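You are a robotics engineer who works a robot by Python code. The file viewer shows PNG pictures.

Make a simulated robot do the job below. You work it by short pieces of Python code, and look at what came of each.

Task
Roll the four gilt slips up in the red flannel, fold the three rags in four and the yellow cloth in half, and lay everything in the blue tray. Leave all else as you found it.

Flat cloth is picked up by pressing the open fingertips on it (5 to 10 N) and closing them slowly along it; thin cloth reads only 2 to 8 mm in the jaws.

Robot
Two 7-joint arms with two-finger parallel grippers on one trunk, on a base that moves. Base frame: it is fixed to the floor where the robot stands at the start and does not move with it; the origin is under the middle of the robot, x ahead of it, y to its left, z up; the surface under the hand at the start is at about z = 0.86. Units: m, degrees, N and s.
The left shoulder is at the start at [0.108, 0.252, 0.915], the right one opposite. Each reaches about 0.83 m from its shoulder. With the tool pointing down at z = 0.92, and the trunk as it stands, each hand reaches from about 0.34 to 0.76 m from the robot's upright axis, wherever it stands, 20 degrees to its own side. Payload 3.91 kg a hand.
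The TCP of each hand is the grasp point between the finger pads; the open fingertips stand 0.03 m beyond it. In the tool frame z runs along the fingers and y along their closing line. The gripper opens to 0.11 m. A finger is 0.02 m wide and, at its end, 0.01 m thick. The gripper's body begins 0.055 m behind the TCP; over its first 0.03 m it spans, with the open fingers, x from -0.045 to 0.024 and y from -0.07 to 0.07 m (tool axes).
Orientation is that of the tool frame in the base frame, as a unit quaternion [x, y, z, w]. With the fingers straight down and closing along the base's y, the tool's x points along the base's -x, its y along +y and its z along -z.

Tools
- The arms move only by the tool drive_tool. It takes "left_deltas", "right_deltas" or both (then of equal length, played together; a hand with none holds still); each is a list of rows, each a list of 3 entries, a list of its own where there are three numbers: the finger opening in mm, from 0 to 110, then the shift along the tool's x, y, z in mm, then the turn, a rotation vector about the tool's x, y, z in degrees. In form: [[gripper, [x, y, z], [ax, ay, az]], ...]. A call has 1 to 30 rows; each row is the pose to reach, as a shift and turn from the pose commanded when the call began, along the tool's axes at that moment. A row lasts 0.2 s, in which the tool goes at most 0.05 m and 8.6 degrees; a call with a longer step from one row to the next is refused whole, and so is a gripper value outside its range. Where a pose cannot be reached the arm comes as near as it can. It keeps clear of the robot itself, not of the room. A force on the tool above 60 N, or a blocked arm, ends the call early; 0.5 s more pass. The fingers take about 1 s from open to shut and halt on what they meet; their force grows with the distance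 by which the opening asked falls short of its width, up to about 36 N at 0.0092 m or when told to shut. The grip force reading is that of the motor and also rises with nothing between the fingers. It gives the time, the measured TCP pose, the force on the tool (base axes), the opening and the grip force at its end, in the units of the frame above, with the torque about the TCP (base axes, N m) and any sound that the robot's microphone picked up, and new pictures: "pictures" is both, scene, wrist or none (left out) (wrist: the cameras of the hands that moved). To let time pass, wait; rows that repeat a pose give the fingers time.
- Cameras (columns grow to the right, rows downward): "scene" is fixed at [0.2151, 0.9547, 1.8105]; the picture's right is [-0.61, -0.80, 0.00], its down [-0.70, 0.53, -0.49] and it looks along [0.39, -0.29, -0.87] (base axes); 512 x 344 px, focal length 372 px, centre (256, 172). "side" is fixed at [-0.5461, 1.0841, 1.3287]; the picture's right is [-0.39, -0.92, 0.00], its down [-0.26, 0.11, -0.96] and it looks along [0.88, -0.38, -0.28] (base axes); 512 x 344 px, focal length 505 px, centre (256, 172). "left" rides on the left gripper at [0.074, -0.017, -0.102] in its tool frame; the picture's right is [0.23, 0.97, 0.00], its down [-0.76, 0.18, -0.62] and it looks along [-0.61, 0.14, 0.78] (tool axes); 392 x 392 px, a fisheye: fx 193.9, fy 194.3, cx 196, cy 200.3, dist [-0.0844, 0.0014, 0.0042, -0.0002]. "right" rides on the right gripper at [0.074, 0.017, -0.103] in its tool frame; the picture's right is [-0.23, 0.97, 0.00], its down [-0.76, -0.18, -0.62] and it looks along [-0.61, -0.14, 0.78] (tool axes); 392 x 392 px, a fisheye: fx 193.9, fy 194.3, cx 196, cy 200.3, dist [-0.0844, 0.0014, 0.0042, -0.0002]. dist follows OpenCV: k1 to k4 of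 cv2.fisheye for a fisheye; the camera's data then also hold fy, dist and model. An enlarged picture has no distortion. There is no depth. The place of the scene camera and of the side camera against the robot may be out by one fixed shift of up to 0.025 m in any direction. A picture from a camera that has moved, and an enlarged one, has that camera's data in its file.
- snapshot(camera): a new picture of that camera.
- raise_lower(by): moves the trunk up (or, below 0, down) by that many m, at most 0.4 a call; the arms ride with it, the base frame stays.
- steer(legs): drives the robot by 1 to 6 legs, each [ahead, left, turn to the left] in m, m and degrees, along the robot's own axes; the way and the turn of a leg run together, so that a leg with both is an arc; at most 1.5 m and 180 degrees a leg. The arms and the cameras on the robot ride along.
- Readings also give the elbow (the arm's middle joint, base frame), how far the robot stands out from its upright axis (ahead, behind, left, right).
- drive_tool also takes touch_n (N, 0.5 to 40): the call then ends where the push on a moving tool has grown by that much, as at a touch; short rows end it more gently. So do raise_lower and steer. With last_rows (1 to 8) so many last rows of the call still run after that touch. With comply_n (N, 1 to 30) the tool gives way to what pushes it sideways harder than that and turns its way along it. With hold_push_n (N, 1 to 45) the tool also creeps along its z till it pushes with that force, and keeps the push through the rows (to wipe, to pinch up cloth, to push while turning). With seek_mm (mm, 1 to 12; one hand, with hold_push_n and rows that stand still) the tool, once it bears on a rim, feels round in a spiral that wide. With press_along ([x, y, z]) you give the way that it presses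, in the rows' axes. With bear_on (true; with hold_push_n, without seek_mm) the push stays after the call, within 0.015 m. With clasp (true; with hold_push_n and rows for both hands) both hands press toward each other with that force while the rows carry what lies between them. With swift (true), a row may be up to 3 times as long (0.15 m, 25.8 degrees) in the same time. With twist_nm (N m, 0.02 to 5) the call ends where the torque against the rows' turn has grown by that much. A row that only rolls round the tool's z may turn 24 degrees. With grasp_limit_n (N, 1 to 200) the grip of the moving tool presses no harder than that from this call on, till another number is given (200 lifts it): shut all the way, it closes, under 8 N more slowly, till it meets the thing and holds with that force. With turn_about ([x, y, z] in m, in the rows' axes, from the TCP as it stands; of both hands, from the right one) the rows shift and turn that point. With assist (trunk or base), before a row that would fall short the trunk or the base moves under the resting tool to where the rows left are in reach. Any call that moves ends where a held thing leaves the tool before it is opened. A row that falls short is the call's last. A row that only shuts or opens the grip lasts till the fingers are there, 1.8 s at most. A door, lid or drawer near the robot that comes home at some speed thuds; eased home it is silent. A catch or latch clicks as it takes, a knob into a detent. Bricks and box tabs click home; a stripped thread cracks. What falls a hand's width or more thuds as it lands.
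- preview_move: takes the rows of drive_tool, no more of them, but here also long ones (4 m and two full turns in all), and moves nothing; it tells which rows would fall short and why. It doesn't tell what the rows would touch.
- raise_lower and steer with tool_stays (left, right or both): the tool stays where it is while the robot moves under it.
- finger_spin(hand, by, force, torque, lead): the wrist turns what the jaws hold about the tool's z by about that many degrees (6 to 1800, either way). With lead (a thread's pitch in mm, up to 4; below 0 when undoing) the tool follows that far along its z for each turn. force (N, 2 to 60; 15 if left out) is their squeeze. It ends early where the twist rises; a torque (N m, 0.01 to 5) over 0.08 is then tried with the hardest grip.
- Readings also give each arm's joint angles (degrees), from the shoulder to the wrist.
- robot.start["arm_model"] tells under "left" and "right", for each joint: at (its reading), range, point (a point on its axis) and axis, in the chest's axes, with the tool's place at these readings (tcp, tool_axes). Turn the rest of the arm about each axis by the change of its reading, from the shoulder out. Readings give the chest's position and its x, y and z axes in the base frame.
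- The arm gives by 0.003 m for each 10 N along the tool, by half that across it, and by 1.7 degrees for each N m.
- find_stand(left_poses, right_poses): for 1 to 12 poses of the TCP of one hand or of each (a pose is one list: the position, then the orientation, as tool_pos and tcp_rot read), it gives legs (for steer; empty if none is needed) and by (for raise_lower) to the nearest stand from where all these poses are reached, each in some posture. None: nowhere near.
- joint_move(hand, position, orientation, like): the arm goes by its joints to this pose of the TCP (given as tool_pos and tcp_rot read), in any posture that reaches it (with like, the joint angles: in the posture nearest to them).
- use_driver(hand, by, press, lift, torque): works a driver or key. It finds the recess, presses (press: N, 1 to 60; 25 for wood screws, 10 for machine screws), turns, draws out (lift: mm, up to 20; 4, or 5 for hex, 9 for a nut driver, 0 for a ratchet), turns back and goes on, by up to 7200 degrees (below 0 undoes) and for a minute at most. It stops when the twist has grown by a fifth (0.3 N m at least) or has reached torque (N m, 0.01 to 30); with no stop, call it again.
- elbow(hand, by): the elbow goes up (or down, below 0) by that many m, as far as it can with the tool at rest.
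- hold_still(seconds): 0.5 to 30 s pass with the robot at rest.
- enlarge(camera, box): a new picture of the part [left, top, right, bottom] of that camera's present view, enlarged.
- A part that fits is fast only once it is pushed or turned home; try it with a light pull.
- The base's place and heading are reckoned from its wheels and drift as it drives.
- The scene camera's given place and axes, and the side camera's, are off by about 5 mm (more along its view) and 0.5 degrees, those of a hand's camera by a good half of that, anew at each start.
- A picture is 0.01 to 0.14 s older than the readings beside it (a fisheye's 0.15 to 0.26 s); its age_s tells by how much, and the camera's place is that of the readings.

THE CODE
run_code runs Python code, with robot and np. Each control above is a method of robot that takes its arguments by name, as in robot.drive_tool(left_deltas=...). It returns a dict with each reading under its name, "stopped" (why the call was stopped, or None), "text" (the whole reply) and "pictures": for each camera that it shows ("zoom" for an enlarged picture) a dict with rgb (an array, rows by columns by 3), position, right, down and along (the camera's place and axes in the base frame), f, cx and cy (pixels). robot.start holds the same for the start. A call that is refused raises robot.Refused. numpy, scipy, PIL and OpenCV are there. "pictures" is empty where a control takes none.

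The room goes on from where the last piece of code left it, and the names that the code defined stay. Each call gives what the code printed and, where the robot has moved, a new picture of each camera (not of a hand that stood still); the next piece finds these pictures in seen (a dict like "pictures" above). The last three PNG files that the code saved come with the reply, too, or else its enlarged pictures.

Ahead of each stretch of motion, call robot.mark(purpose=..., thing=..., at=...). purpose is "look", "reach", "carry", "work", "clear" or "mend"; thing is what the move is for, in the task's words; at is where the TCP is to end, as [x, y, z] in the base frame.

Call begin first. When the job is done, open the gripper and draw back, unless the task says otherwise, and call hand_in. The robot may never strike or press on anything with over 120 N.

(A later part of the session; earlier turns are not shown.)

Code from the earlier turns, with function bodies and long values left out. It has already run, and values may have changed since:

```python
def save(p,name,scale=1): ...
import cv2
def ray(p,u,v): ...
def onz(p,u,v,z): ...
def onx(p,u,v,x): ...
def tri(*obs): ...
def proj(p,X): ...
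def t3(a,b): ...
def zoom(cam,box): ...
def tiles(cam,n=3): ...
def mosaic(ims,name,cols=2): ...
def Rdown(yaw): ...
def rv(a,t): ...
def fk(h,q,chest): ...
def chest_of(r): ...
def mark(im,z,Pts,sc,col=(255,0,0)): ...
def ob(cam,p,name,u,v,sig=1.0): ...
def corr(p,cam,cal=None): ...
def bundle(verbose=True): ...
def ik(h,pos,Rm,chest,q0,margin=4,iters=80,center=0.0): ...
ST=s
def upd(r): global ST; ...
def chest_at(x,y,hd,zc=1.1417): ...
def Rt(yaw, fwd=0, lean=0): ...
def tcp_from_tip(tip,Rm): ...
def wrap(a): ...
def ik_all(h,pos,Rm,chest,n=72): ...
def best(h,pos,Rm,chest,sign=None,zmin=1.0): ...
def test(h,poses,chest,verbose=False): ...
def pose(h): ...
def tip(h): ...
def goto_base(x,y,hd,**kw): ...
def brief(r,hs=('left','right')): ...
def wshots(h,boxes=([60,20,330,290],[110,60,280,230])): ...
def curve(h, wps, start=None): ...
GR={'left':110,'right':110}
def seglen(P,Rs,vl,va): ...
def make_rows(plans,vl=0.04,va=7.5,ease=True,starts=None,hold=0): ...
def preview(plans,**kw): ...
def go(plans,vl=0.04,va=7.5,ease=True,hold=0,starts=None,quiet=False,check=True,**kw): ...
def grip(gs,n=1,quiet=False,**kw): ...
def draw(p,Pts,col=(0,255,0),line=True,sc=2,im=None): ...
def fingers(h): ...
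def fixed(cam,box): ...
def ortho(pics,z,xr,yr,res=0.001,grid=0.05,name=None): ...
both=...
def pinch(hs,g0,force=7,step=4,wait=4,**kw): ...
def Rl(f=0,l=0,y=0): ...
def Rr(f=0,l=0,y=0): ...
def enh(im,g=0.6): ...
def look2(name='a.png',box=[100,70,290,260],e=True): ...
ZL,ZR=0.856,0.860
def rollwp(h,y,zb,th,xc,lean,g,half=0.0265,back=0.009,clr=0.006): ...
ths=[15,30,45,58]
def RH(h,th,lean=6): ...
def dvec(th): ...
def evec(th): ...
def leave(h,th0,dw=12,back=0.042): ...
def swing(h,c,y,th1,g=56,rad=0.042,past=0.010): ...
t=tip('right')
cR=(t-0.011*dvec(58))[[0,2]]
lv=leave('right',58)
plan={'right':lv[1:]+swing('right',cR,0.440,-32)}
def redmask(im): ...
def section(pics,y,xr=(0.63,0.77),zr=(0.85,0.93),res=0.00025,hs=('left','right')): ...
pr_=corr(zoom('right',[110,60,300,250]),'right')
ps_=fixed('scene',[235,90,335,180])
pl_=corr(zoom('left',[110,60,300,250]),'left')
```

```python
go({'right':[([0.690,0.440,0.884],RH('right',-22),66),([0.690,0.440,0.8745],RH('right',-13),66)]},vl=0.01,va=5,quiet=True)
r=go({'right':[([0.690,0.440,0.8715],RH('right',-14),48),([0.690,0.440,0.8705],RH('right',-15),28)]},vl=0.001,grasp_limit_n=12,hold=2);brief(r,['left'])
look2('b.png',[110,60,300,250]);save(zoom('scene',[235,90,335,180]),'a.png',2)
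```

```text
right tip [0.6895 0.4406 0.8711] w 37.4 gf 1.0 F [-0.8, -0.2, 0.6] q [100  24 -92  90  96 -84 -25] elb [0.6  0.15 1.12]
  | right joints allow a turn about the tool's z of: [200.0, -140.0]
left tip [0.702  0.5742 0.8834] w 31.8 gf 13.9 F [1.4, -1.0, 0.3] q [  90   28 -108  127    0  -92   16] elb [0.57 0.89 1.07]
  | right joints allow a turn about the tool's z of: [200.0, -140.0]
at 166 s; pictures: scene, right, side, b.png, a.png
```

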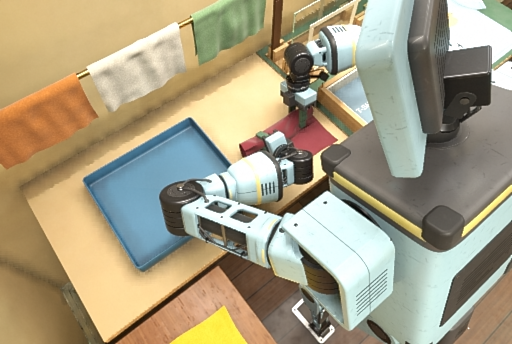

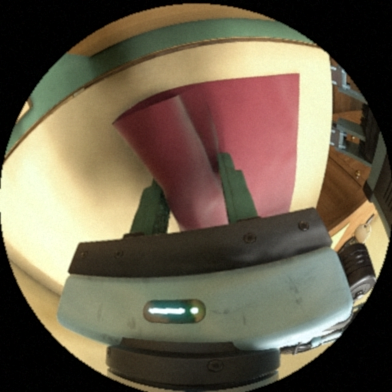

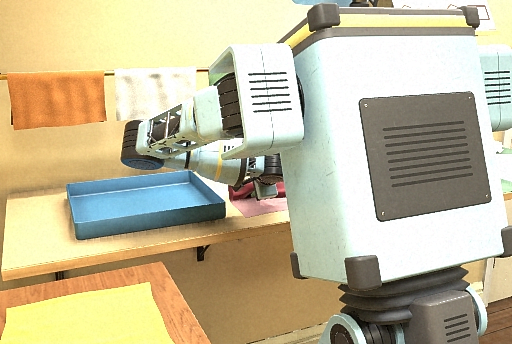

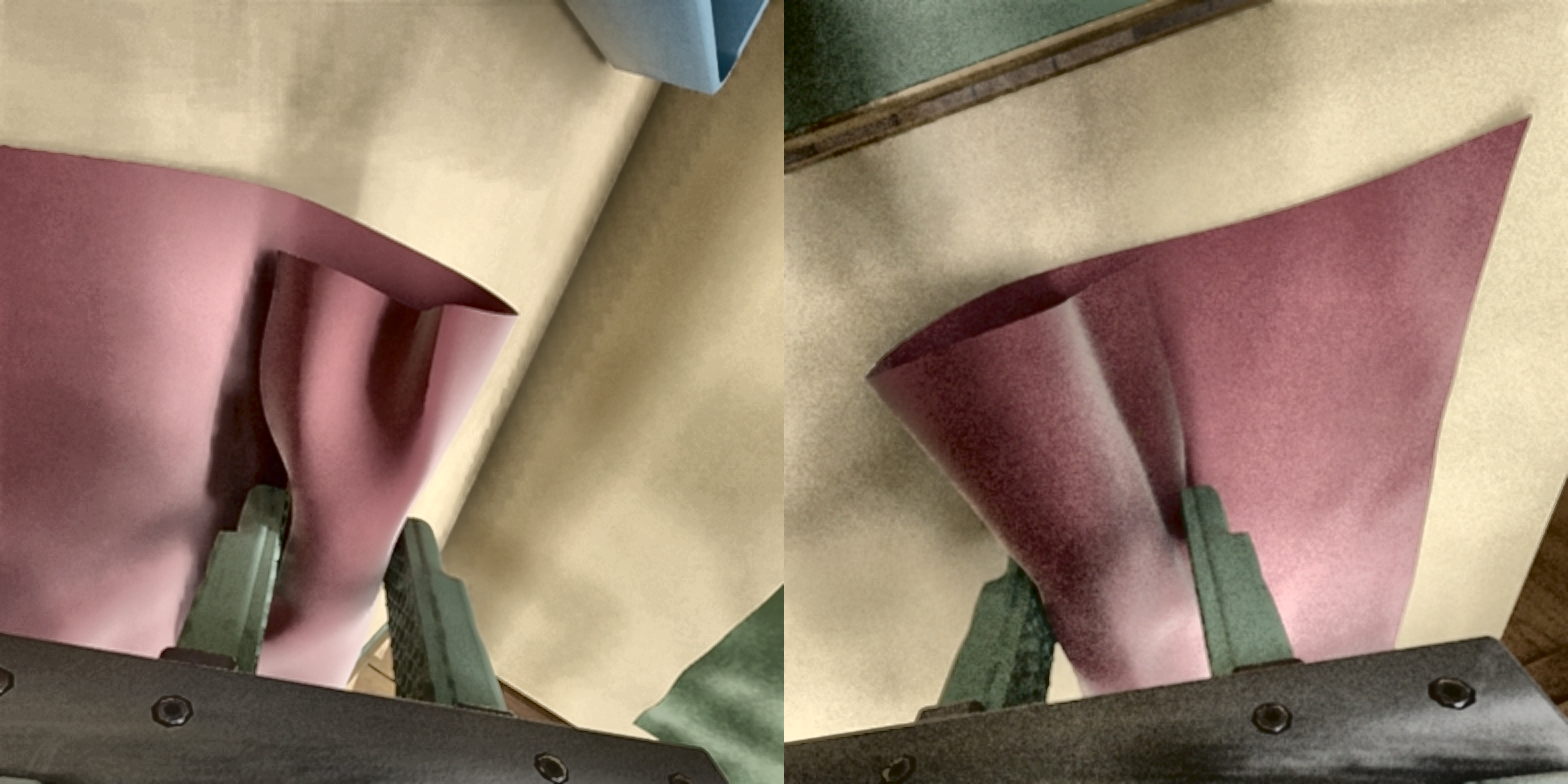

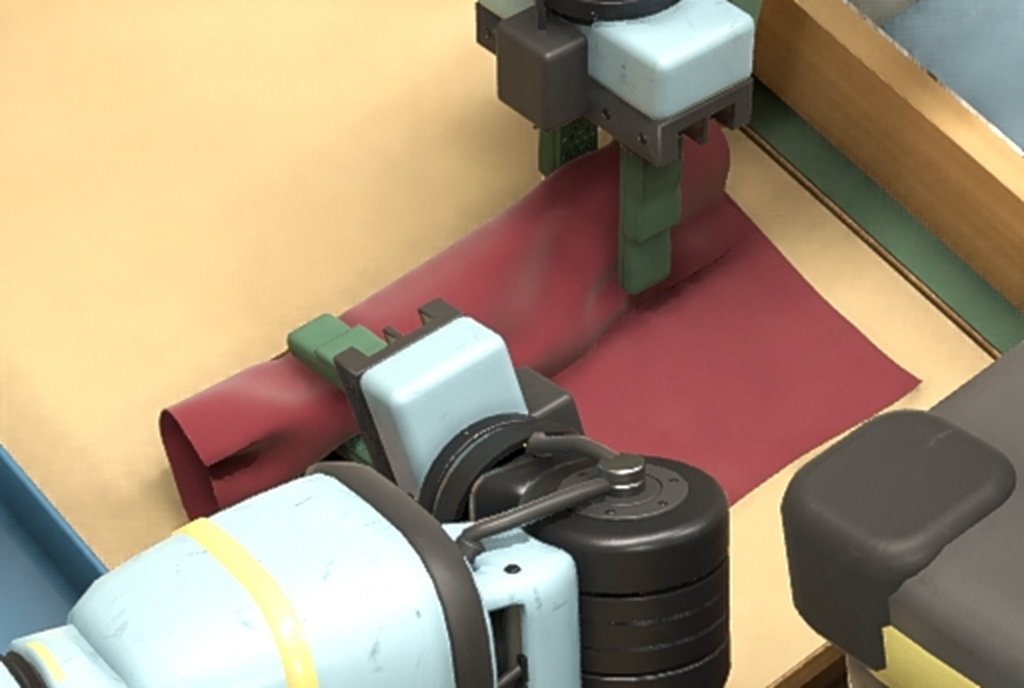

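```python
r=grip({'right':24},n=2,grasp_limit_n=12);brief(r,['left'])
look2('b.png',[110,60,300,250]);save(zoom('scene',[235,90,335,180]),'a.png',2)
```

```text
STOPPED stopped in row 1 (right hand): the held thing left the tool; the commanded pose is now the measured one
right tip [0.6894 0.4404 0.874 ] w 22.9 gf 2.8 F [0.1, -0.8, 1.0] q [100  24 -92  89  96 -84 -25] elb [0.6  0.15 1.13]
  | right joints allow a turn about the tool's z of: [200.0, -140.0]
  | stopped in row 1 (right hand): the held thing left the tool; the commanded pose is now the measured one
STOPPED stopped in row 1 (right hand): the held thing left the tool; the commanded pose is now the measured one
left tip [0.7019 0.5744 0.8842] w 31.4 gf 13.7 F [0.7, -0.9, 0.4] q [  90   28 -108  127    0  -92   16] elb [0.57 0.89 1.07]
  | right joints allow a turn about the tool's z of: [200.0, -140.0]
  | stopped in row 1 (right hand): the held thing left the tool; the commanded pose is now the measured one
at 170 s; pictures: scene, right, side, b.png, a.png
```

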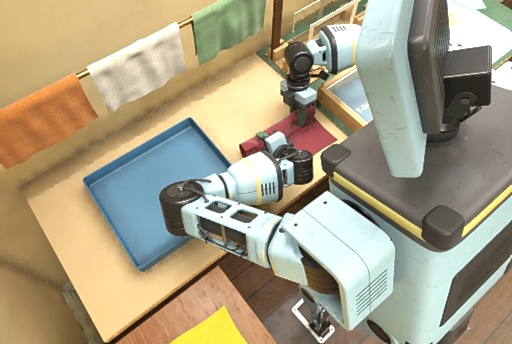

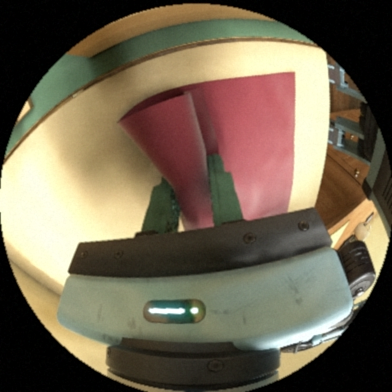

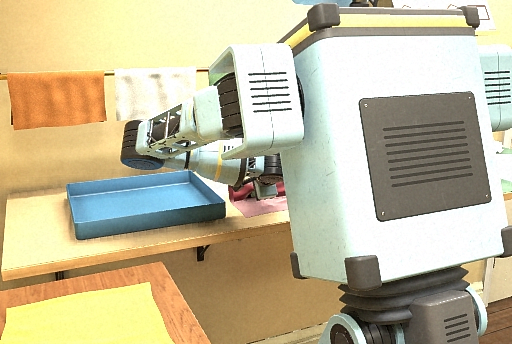

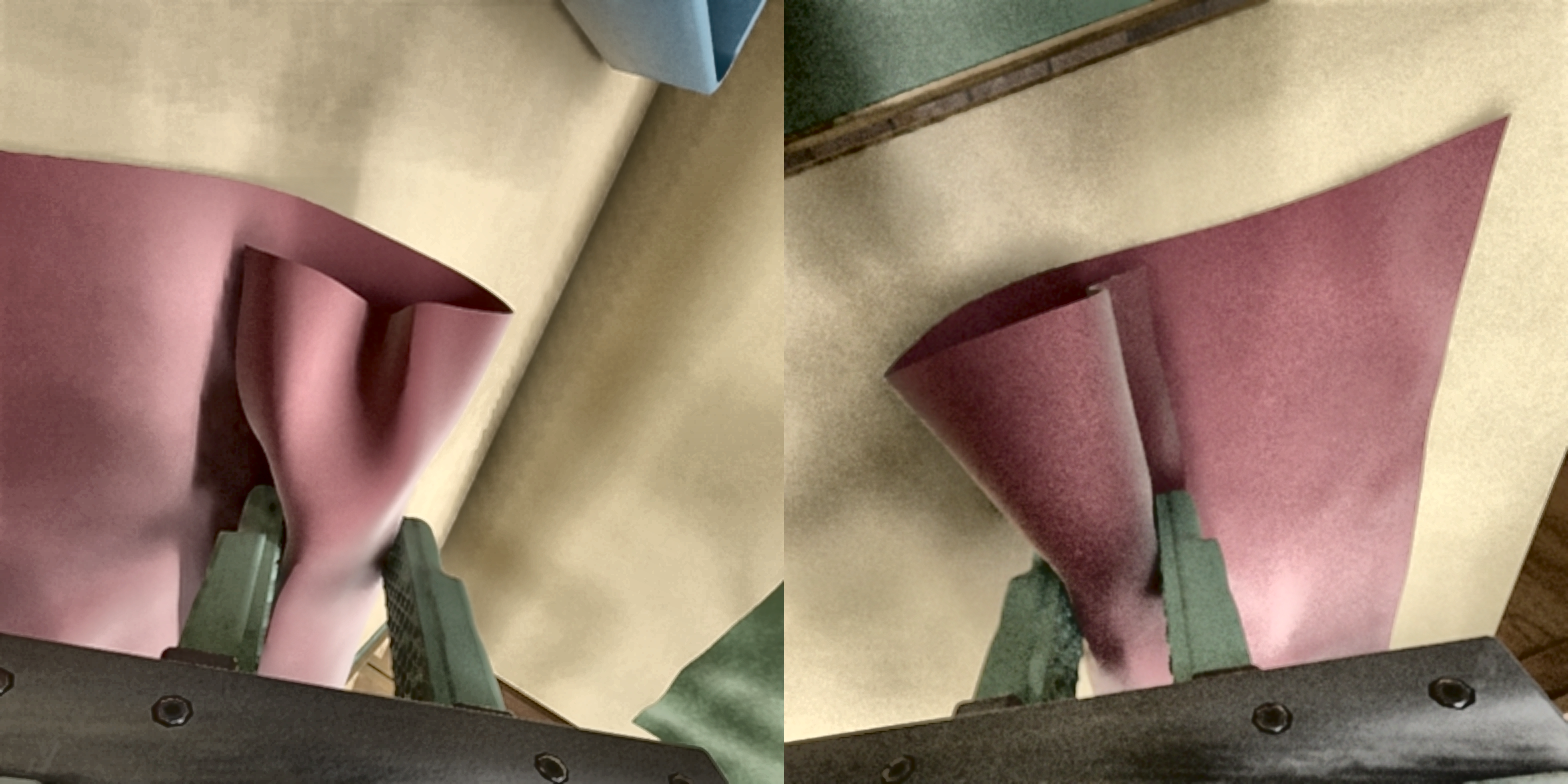

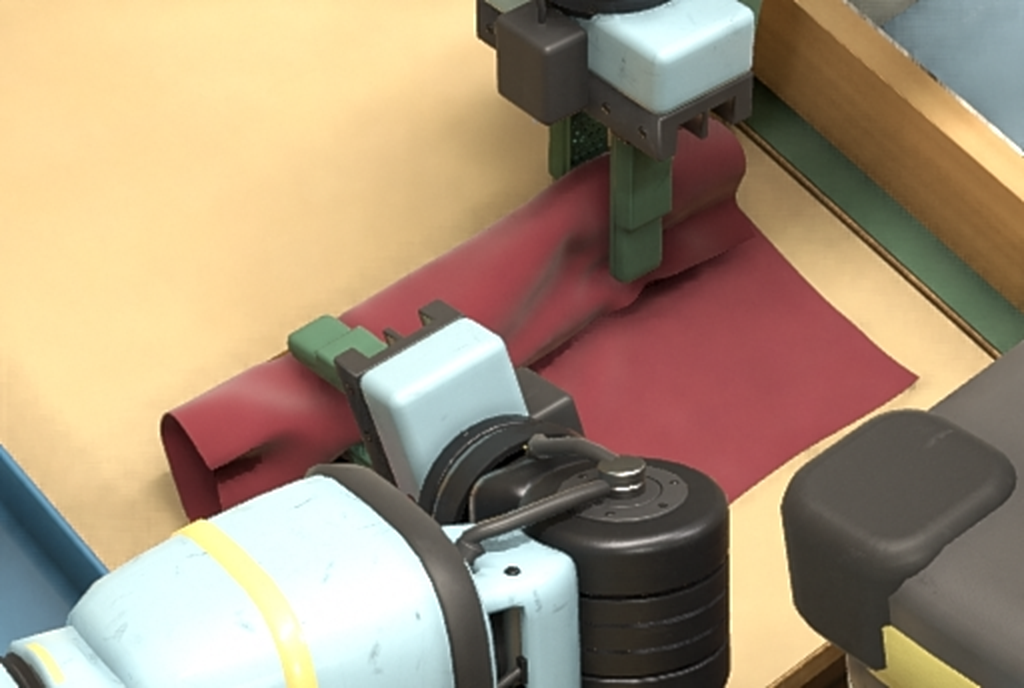

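```python
robot.mark(purpose='mend',thing='roll of flannel and slips',at=[0.69,0.44,0.896])
GR['right']=23
go({'right':[([0.689,0.440,0.877],RH('right',-10),48),([0.686,0.442,0.876],RH('right',-3),68),([0.685,0.444,0.8655],RH('right',0),68)]},vl=0.006,va=4,hold=1,quiet=True)
r=go({'right':[([0.689,0.444,0.8655],RH('right',0),52),([0.693,0.444,0.8655],RH('right',0),30)]},vl=0.001,grasp_limit_n=12,hold=5);brief(r,['left'])
look2('b.png',[110,60,300,250]);save(zoom('scene',[235,90,335,180]),'a.png',2)
```

```text
STOPPED stopped in row 9 (left hand): the held thing left the tool; the commanded pose is now the measured one
right tip [0.6918 0.4432 0.8657] w 33.3 gf 4.7 F [0.1, -0.2, 0.2] q [100  28 -94 103  80 -77 -14] elb [0.59 0.13 1.13]
  | right joints allow a turn about the tool's z of: [190.0, -160.0]
  | stopped in row 9 (left hand): the held thing left the tool; the commanded pose is now the measured one
STOPPED stopped in row 9 (left hand): the held thing left the tool; the commanded pose is now the measured one
left tip [0.7018 0.5744 0.884 ] w 24.8 gf 0.5 F [0.9, -1.4, 0.6] q [  90   28 -108  127    0  -92   16] elb [0.57 0.89 1.07]
  | right joints allow a turn about the tool's z of: [190.0, -160.0]
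  | stopped in row 9 (left hand): the held thing left the tool; the commanded pose is now the measured one
at 178 s; pictures: scene, right, left, side, b.png, a.png
```

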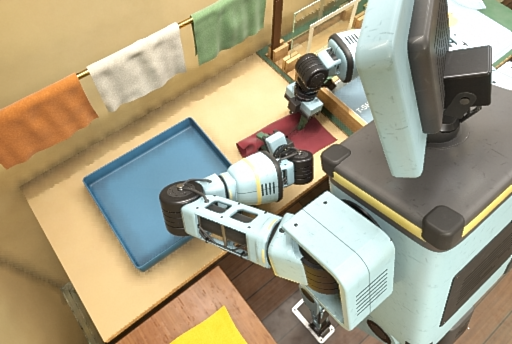

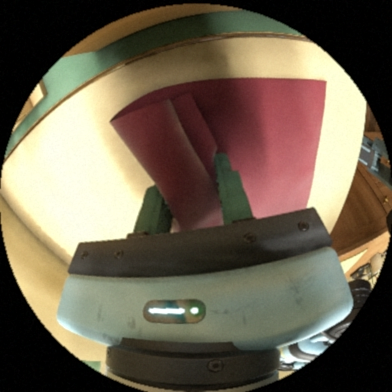

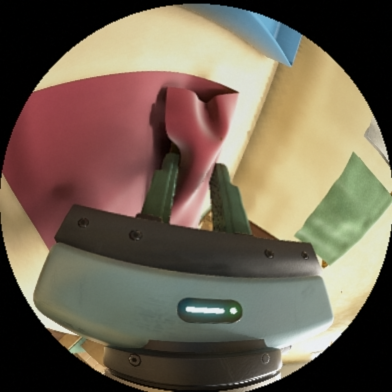

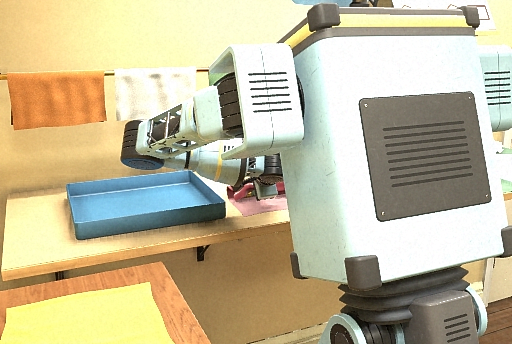

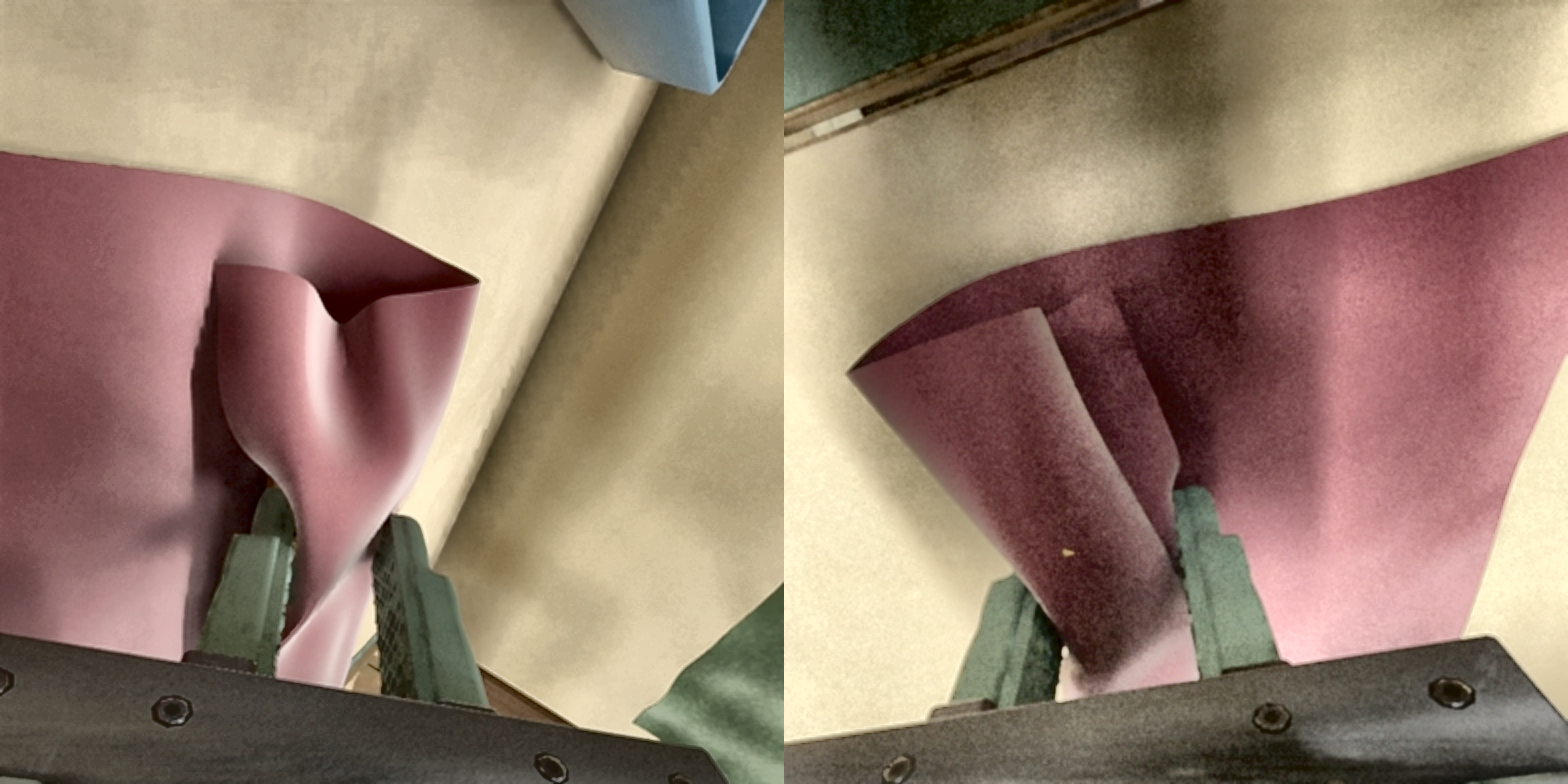

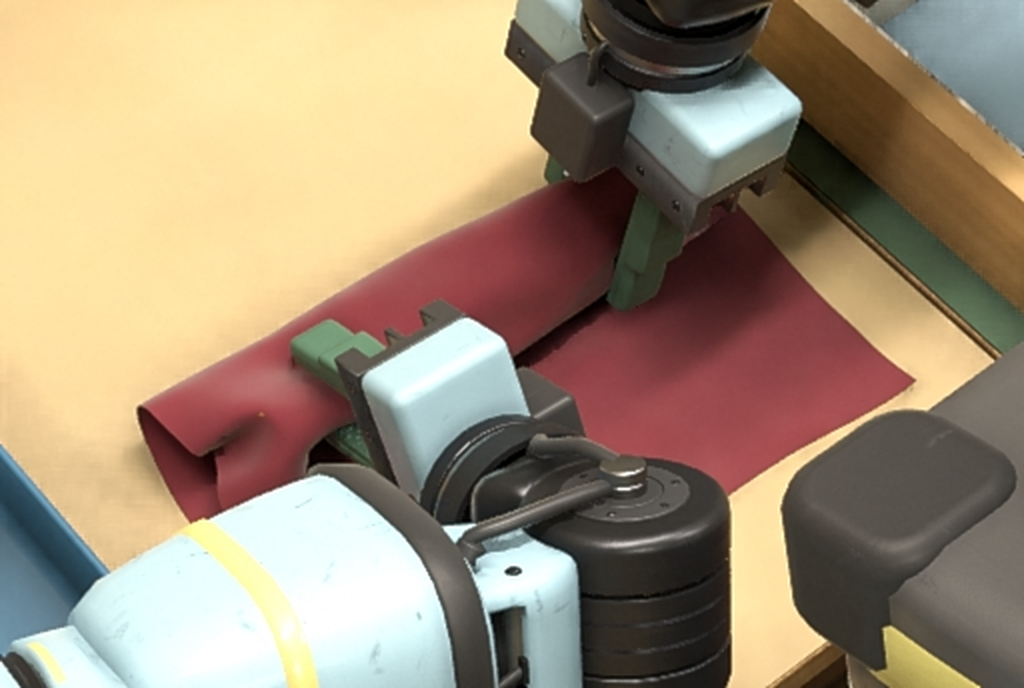

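```python
robot.mark(purpose='work',thing='roll of flannel and slips',at=[0.70,0.58,0.896])
GR['left']=25;GR['right']=30
t=tip('left')
plan={'left':[(t+evec(58)*0.003,RH('left',58),34),(t+evec(58)*0.004-dvec(58)*0.025,RH('left',56),36),(t+evec(58)*0.014-dvec(58)*0.045,RH('left',48),44),([0.685,0.578,0.925],RH('left',18),62),([0.703,0.58,0.908],RH('left',0),70)]}
r=go(plan,vl=0.015,hold=1)
grip({'right':27},grasp_limit_n=12)
both(z=0.875,xr=(0.56,0.78),yl=(0.48,0.68),yr=(0.35,0.55),res=0.0003);look2('b.png',[110,60,300,250]);save(zoom('side',[215,160,295,225]),'c.png',2)
```

```text
left tip [0.7027 0.5799 0.9087] w 68.8 gf 0.1 F [0.3, -0.1, 0.4] q [ 96  27 -82 102  79 -88 -17] elb [0.59 0.89 1.11]
  | left joints allow a turn about the tool's z of: [150.0, -200.0]
right tip [0.6919 0.4433 0.8654] w 31.8 gf 10.1 F [0.1, -0.2, 0.1] q [100  28 -94 102  80 -77 -14] elb [0.59 0.13 1.13]
  | right joints allow a turn about the tool's z of: [190.0, -160.0]
at 181 s; pictures: scene, left, side, a.png, b.png, c.png
```

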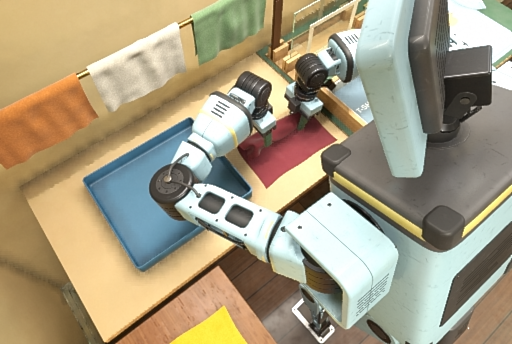

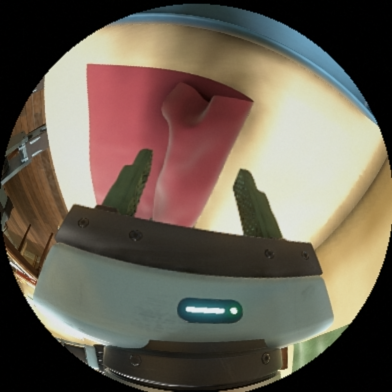

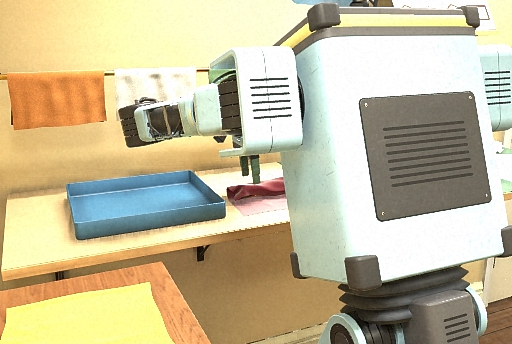

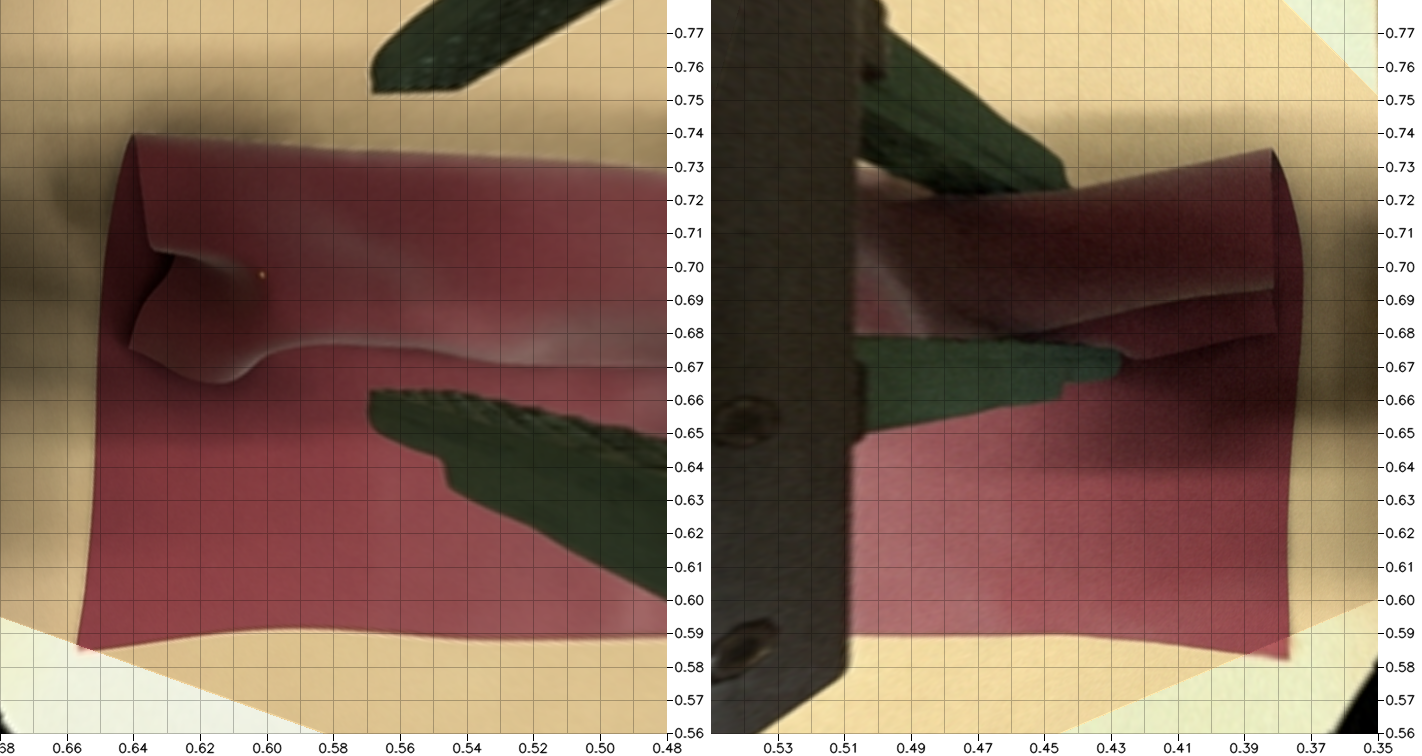

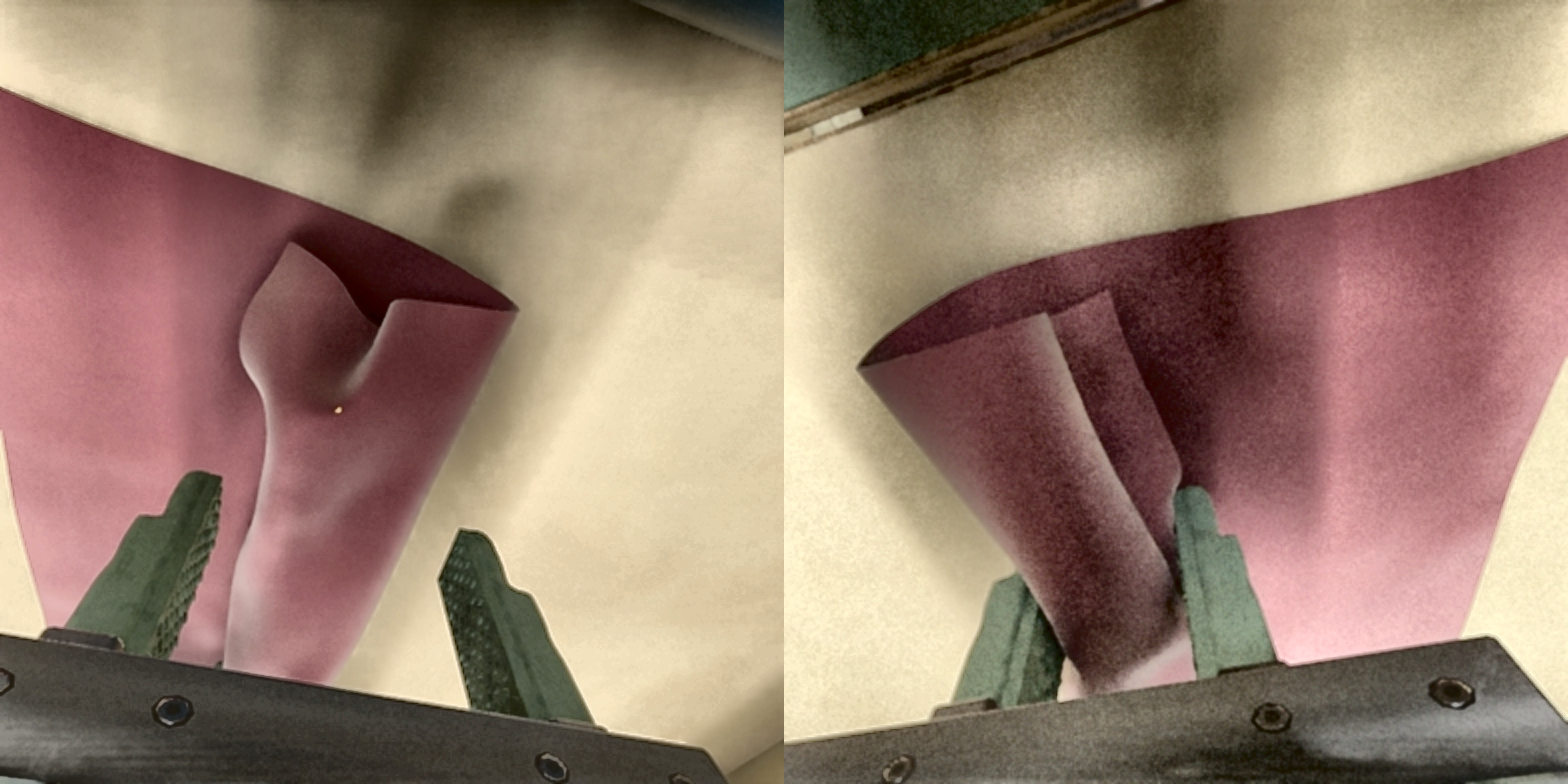

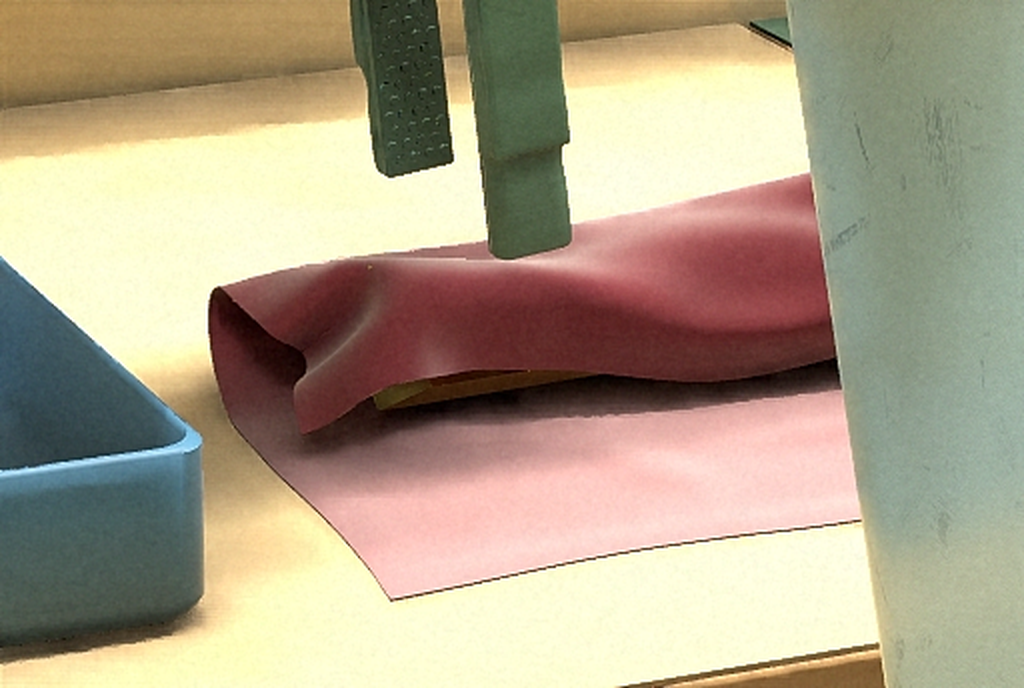

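```python
robot.mark(purpose='mend',thing='roll of flannel and slips',at=[0.735,0.51,0.895])
zl_,zr_=ZL+0.0068,ZR+0.0062
go({'left':[([0.703,0.576,0.89],RH('left',0),82),([0.703,0.576,zl_],RH('left',0),82)],'right':[([0.698,0.444,zr_],RH('right',0),46),([0.708,0.444,zr_],RH('right',0),66)]},vl=0.012,quiet=True)
def nearpush(xn,g): return xn+(g+3.5)/2000
r=go({'left':[([nearpush(0.675,66),0.576,zl_],RH('left',0),66),([nearpush(0.695,50),0.576,zl_],RH('left',0),50),([nearpush(0.712,42),0.576,zl_],RH('left',0),42)],
      'right':[([nearpush(0.675,64),0.444,zr_],RH('right',0),64),([nearpush(0.694,50),0.444,zr_],RH('right',0),50),([nearpush(0.710,42),0.444,zr_],RH('right',0),42)]},vl=0.0025,grasp_limit_n=10,hold=1)
both(z=0.872,xr=(0.56,0.78),yl=(0.48,0.68),yr=(0.35,0.55),res=0.0003);look2('b.png',[110,60,300,250]);save(zoom('side',[215,160,295,225]),'c.png',2)
```

```text
left tip [0.7344 0.5761 0.8631] w 39.6 gf 1.5 F [0.0, -0.2, 0.8] q [ 93  24 -84  92  76 -84 -23] elb [0.59 0.87 1.1 ]
right tip [0.7327 0.4427 0.8663] w 41.8 gf 0.3 F [-0.2, -0.2, 0.3] q [100  25 -93  93  82 -77 -21] elb [0.6  0.15 1.13]
  | left joints allow a turn about the tool's z of: [150.0, -200.0]
  | right joints allow a turn about the tool's z of: [190.0, -150.0]
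at 186 s; pictures: scene, right, left, side, a.png, b.png, c.png
```

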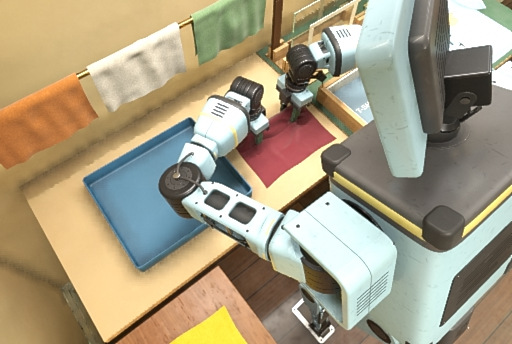

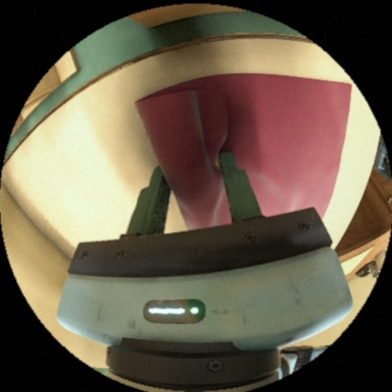

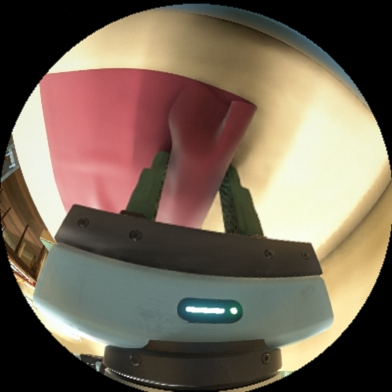

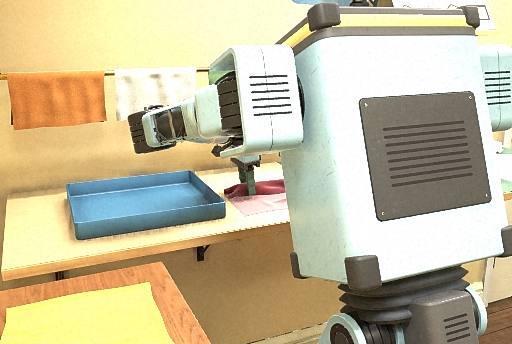

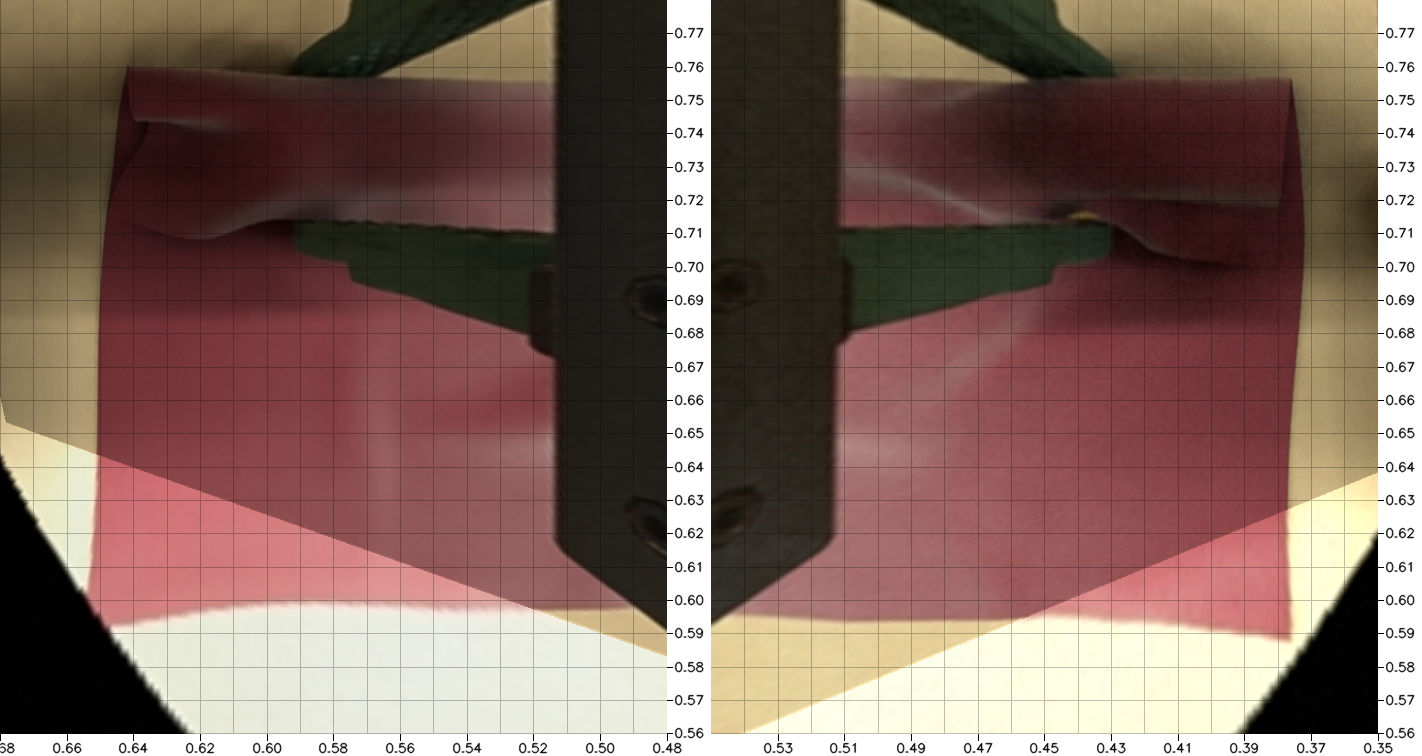

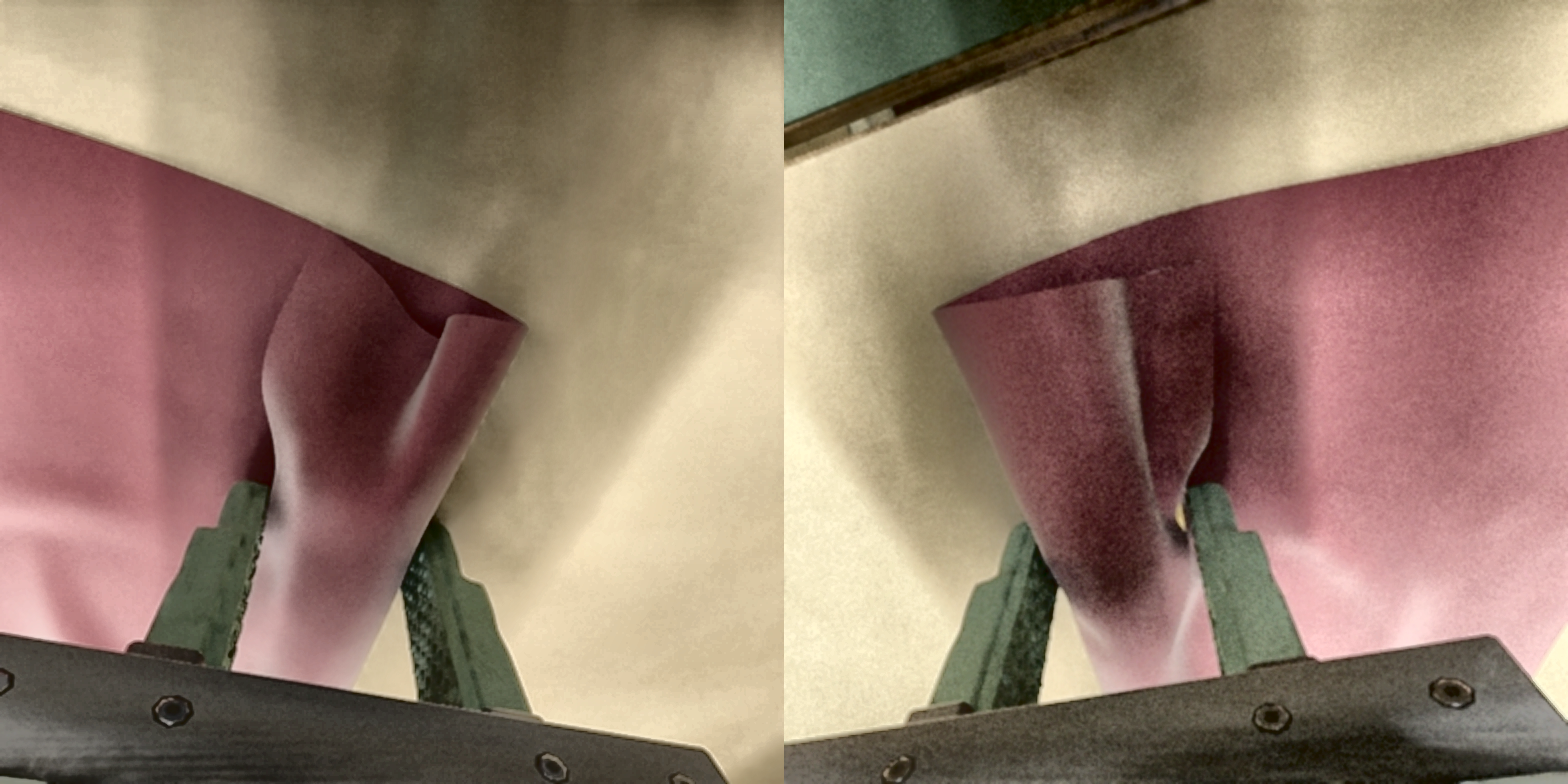

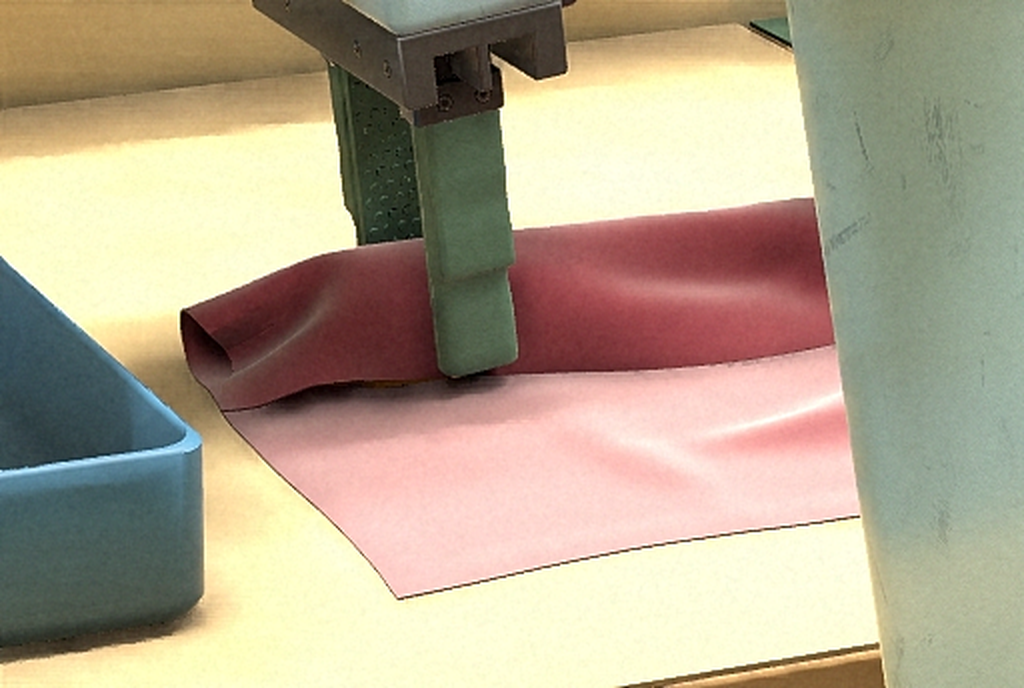

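```python
go({'left':[([nearpush(0.721,35),0.576,zl_],RH('left',0),35)],'right':[([nearpush(0.719,35),0.443,zr_],RH('right',0),35)]},vl=0.002,grasp_limit_n=10,hold=1)
robot.mark(purpose='reach',thing='red flannel',at=[0.60,0.513,0.89])
tl,tr=tip('left'),tip('right')
go({'left':[(tl+[0,0,0.001],RH('left',0),50)],'right':[(tr+[0,0,0.001],RH('right',0),50)]},hold=1,quiet=True,grasp_limit_n=200)
plan={'left':[(tl+[0,0.002,0.045],RH('left',0),54),([0.68,0.61,0.925],Rt(-45,0,4),45),([0.605,0.612,0.90],Rt(0),36),([0.600,0.610,0.875],Rt(0),36)],
      'right':[(tr+[0,-0.002,0.045],RH('right',0),54),([0.68,0.415,0.93],Rt(45,0,-4),45),([0.60,0.414,0.904],Rt(0),36),([0.597,0.416,0.879],Rt(0),36)]}
if 'every row' in preview(plan):
    r=go(plan)
    both(z=0.859,xr=(0.54,0.80),yl=(0.52,0.70),yr=(0.33,0.51),res=0.0004);save(zoom('side',[215,160,295,225]),'c.png',2)
```

```text
left tip [0.7401 0.5763 0.8629] w 36.3 gf 4.5 F [-0.7, -0.3, 1.4] q [ 93  24 -84  90  76 -84 -24] elb [0.59 0.87 1.1 ]
right tip [0.7375 0.4439 0.8672] w 36.6 gf 5.9 F [-1.2, -0.5, 2.8] q [100  24 -93  91  82 -78 -22] elb [0.6  0.15 1.13]
  | left joints allow a turn about the tool's z of: [150.0, -210.0]
  | right joints allow a turn about the tool's z of: [210.0, -150.0]
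preview 15 rows: every row is in reach
left tip [0.6001 0.6102 0.8748] w 37.0 gf 0.1 F [0.5, -0.3, 0.5] q [ 87  32 -82 122  70 -96  88] elb [0.56 0.92 1.07]
right tip [0.5968 0.4167 0.8782] w 35.5 gf 0.0 F [-0.2, 0.2, 0.4] q [ 99  32 -95 123  76 -86  92] elb [0.58 0.11 1.12]
  | left joints allow a turn about the tool's z of: [260.0, -90.0]
  | right joints allow a turn about the tool's z of: [80.0, -260.0]
at 192 s; pictures: scene, right, left, side, a.png, c.png
```

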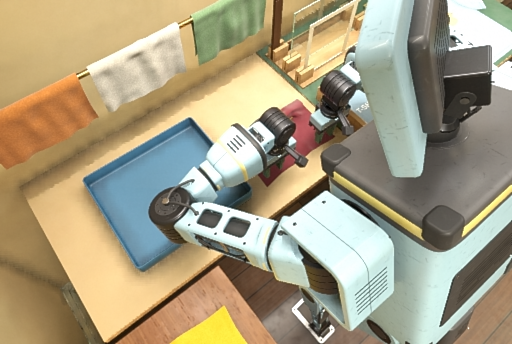

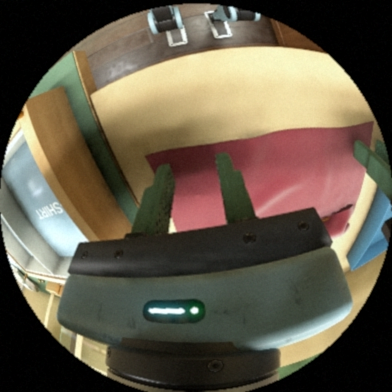

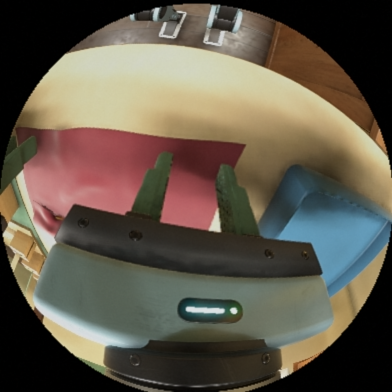

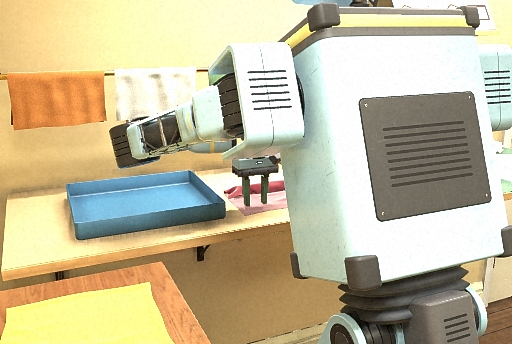

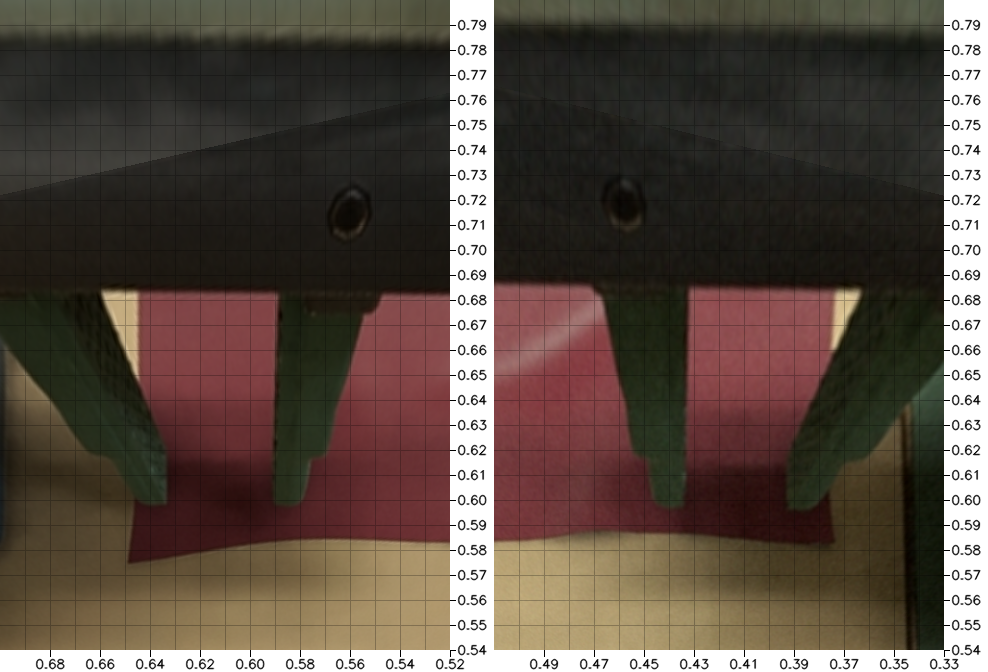

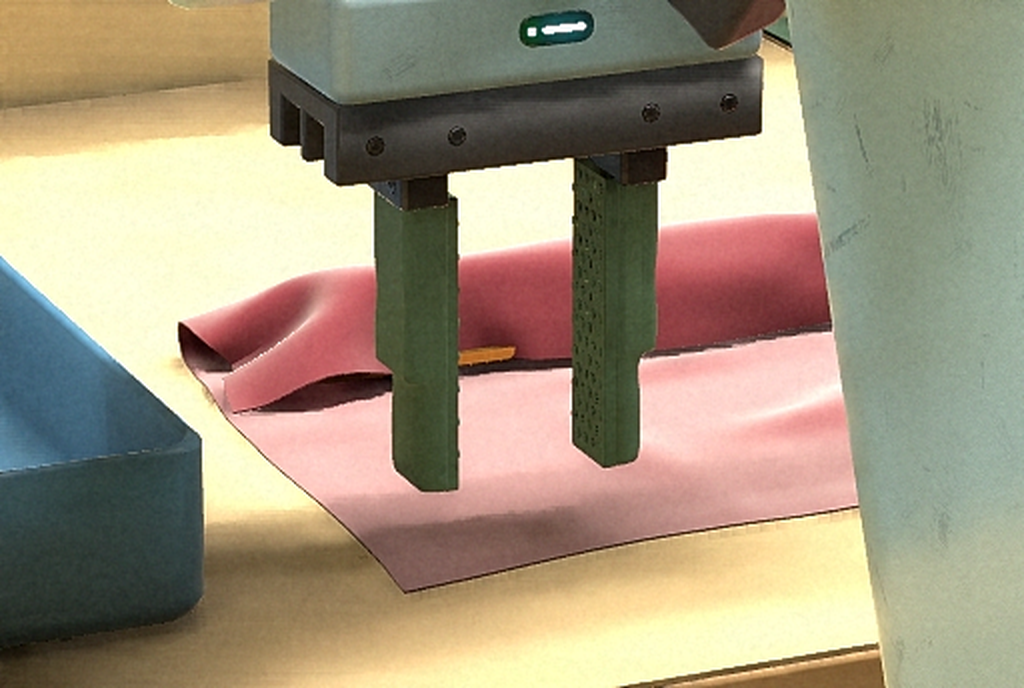

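```python
go({'left':[([0.587,0.607,0.8595],Rt(0),36)],'right':[([0.591,0.418,0.863],Rt(0),36)]},vl=0.012,quiet=True)
r=pinch(['left','right'],36,7,step=7,wait=3);print(ST['clock'])
look2('b.png',[110,80,290,250]);save(zoom('side',[215,160,295,225]),'c.png',2)
```

```text
left tip [0.5875 0.6057 0.8577] w 1.9 gf 19.0 F [0.5, -1.7, 9.5] q [ 85  32 -84 124  67 -95  89] elb [0.56 0.91 1.06]
right tip [0.5915 0.4201 0.861 ] w 1.9 gf 21.9 F [-0.6, 3.1, 5.7] q [ 97  31 -96 123  72 -86  93] elb [0.58 0.11 1.11]
  | left joints allow a turn about the tool's z of: [270.0, -90.0]
  | right joints allow a turn about the tool's z of: [80.0, -270.0]
210.2
at 210 s; pictures: scene, right, left, side, b.png, c.png
```

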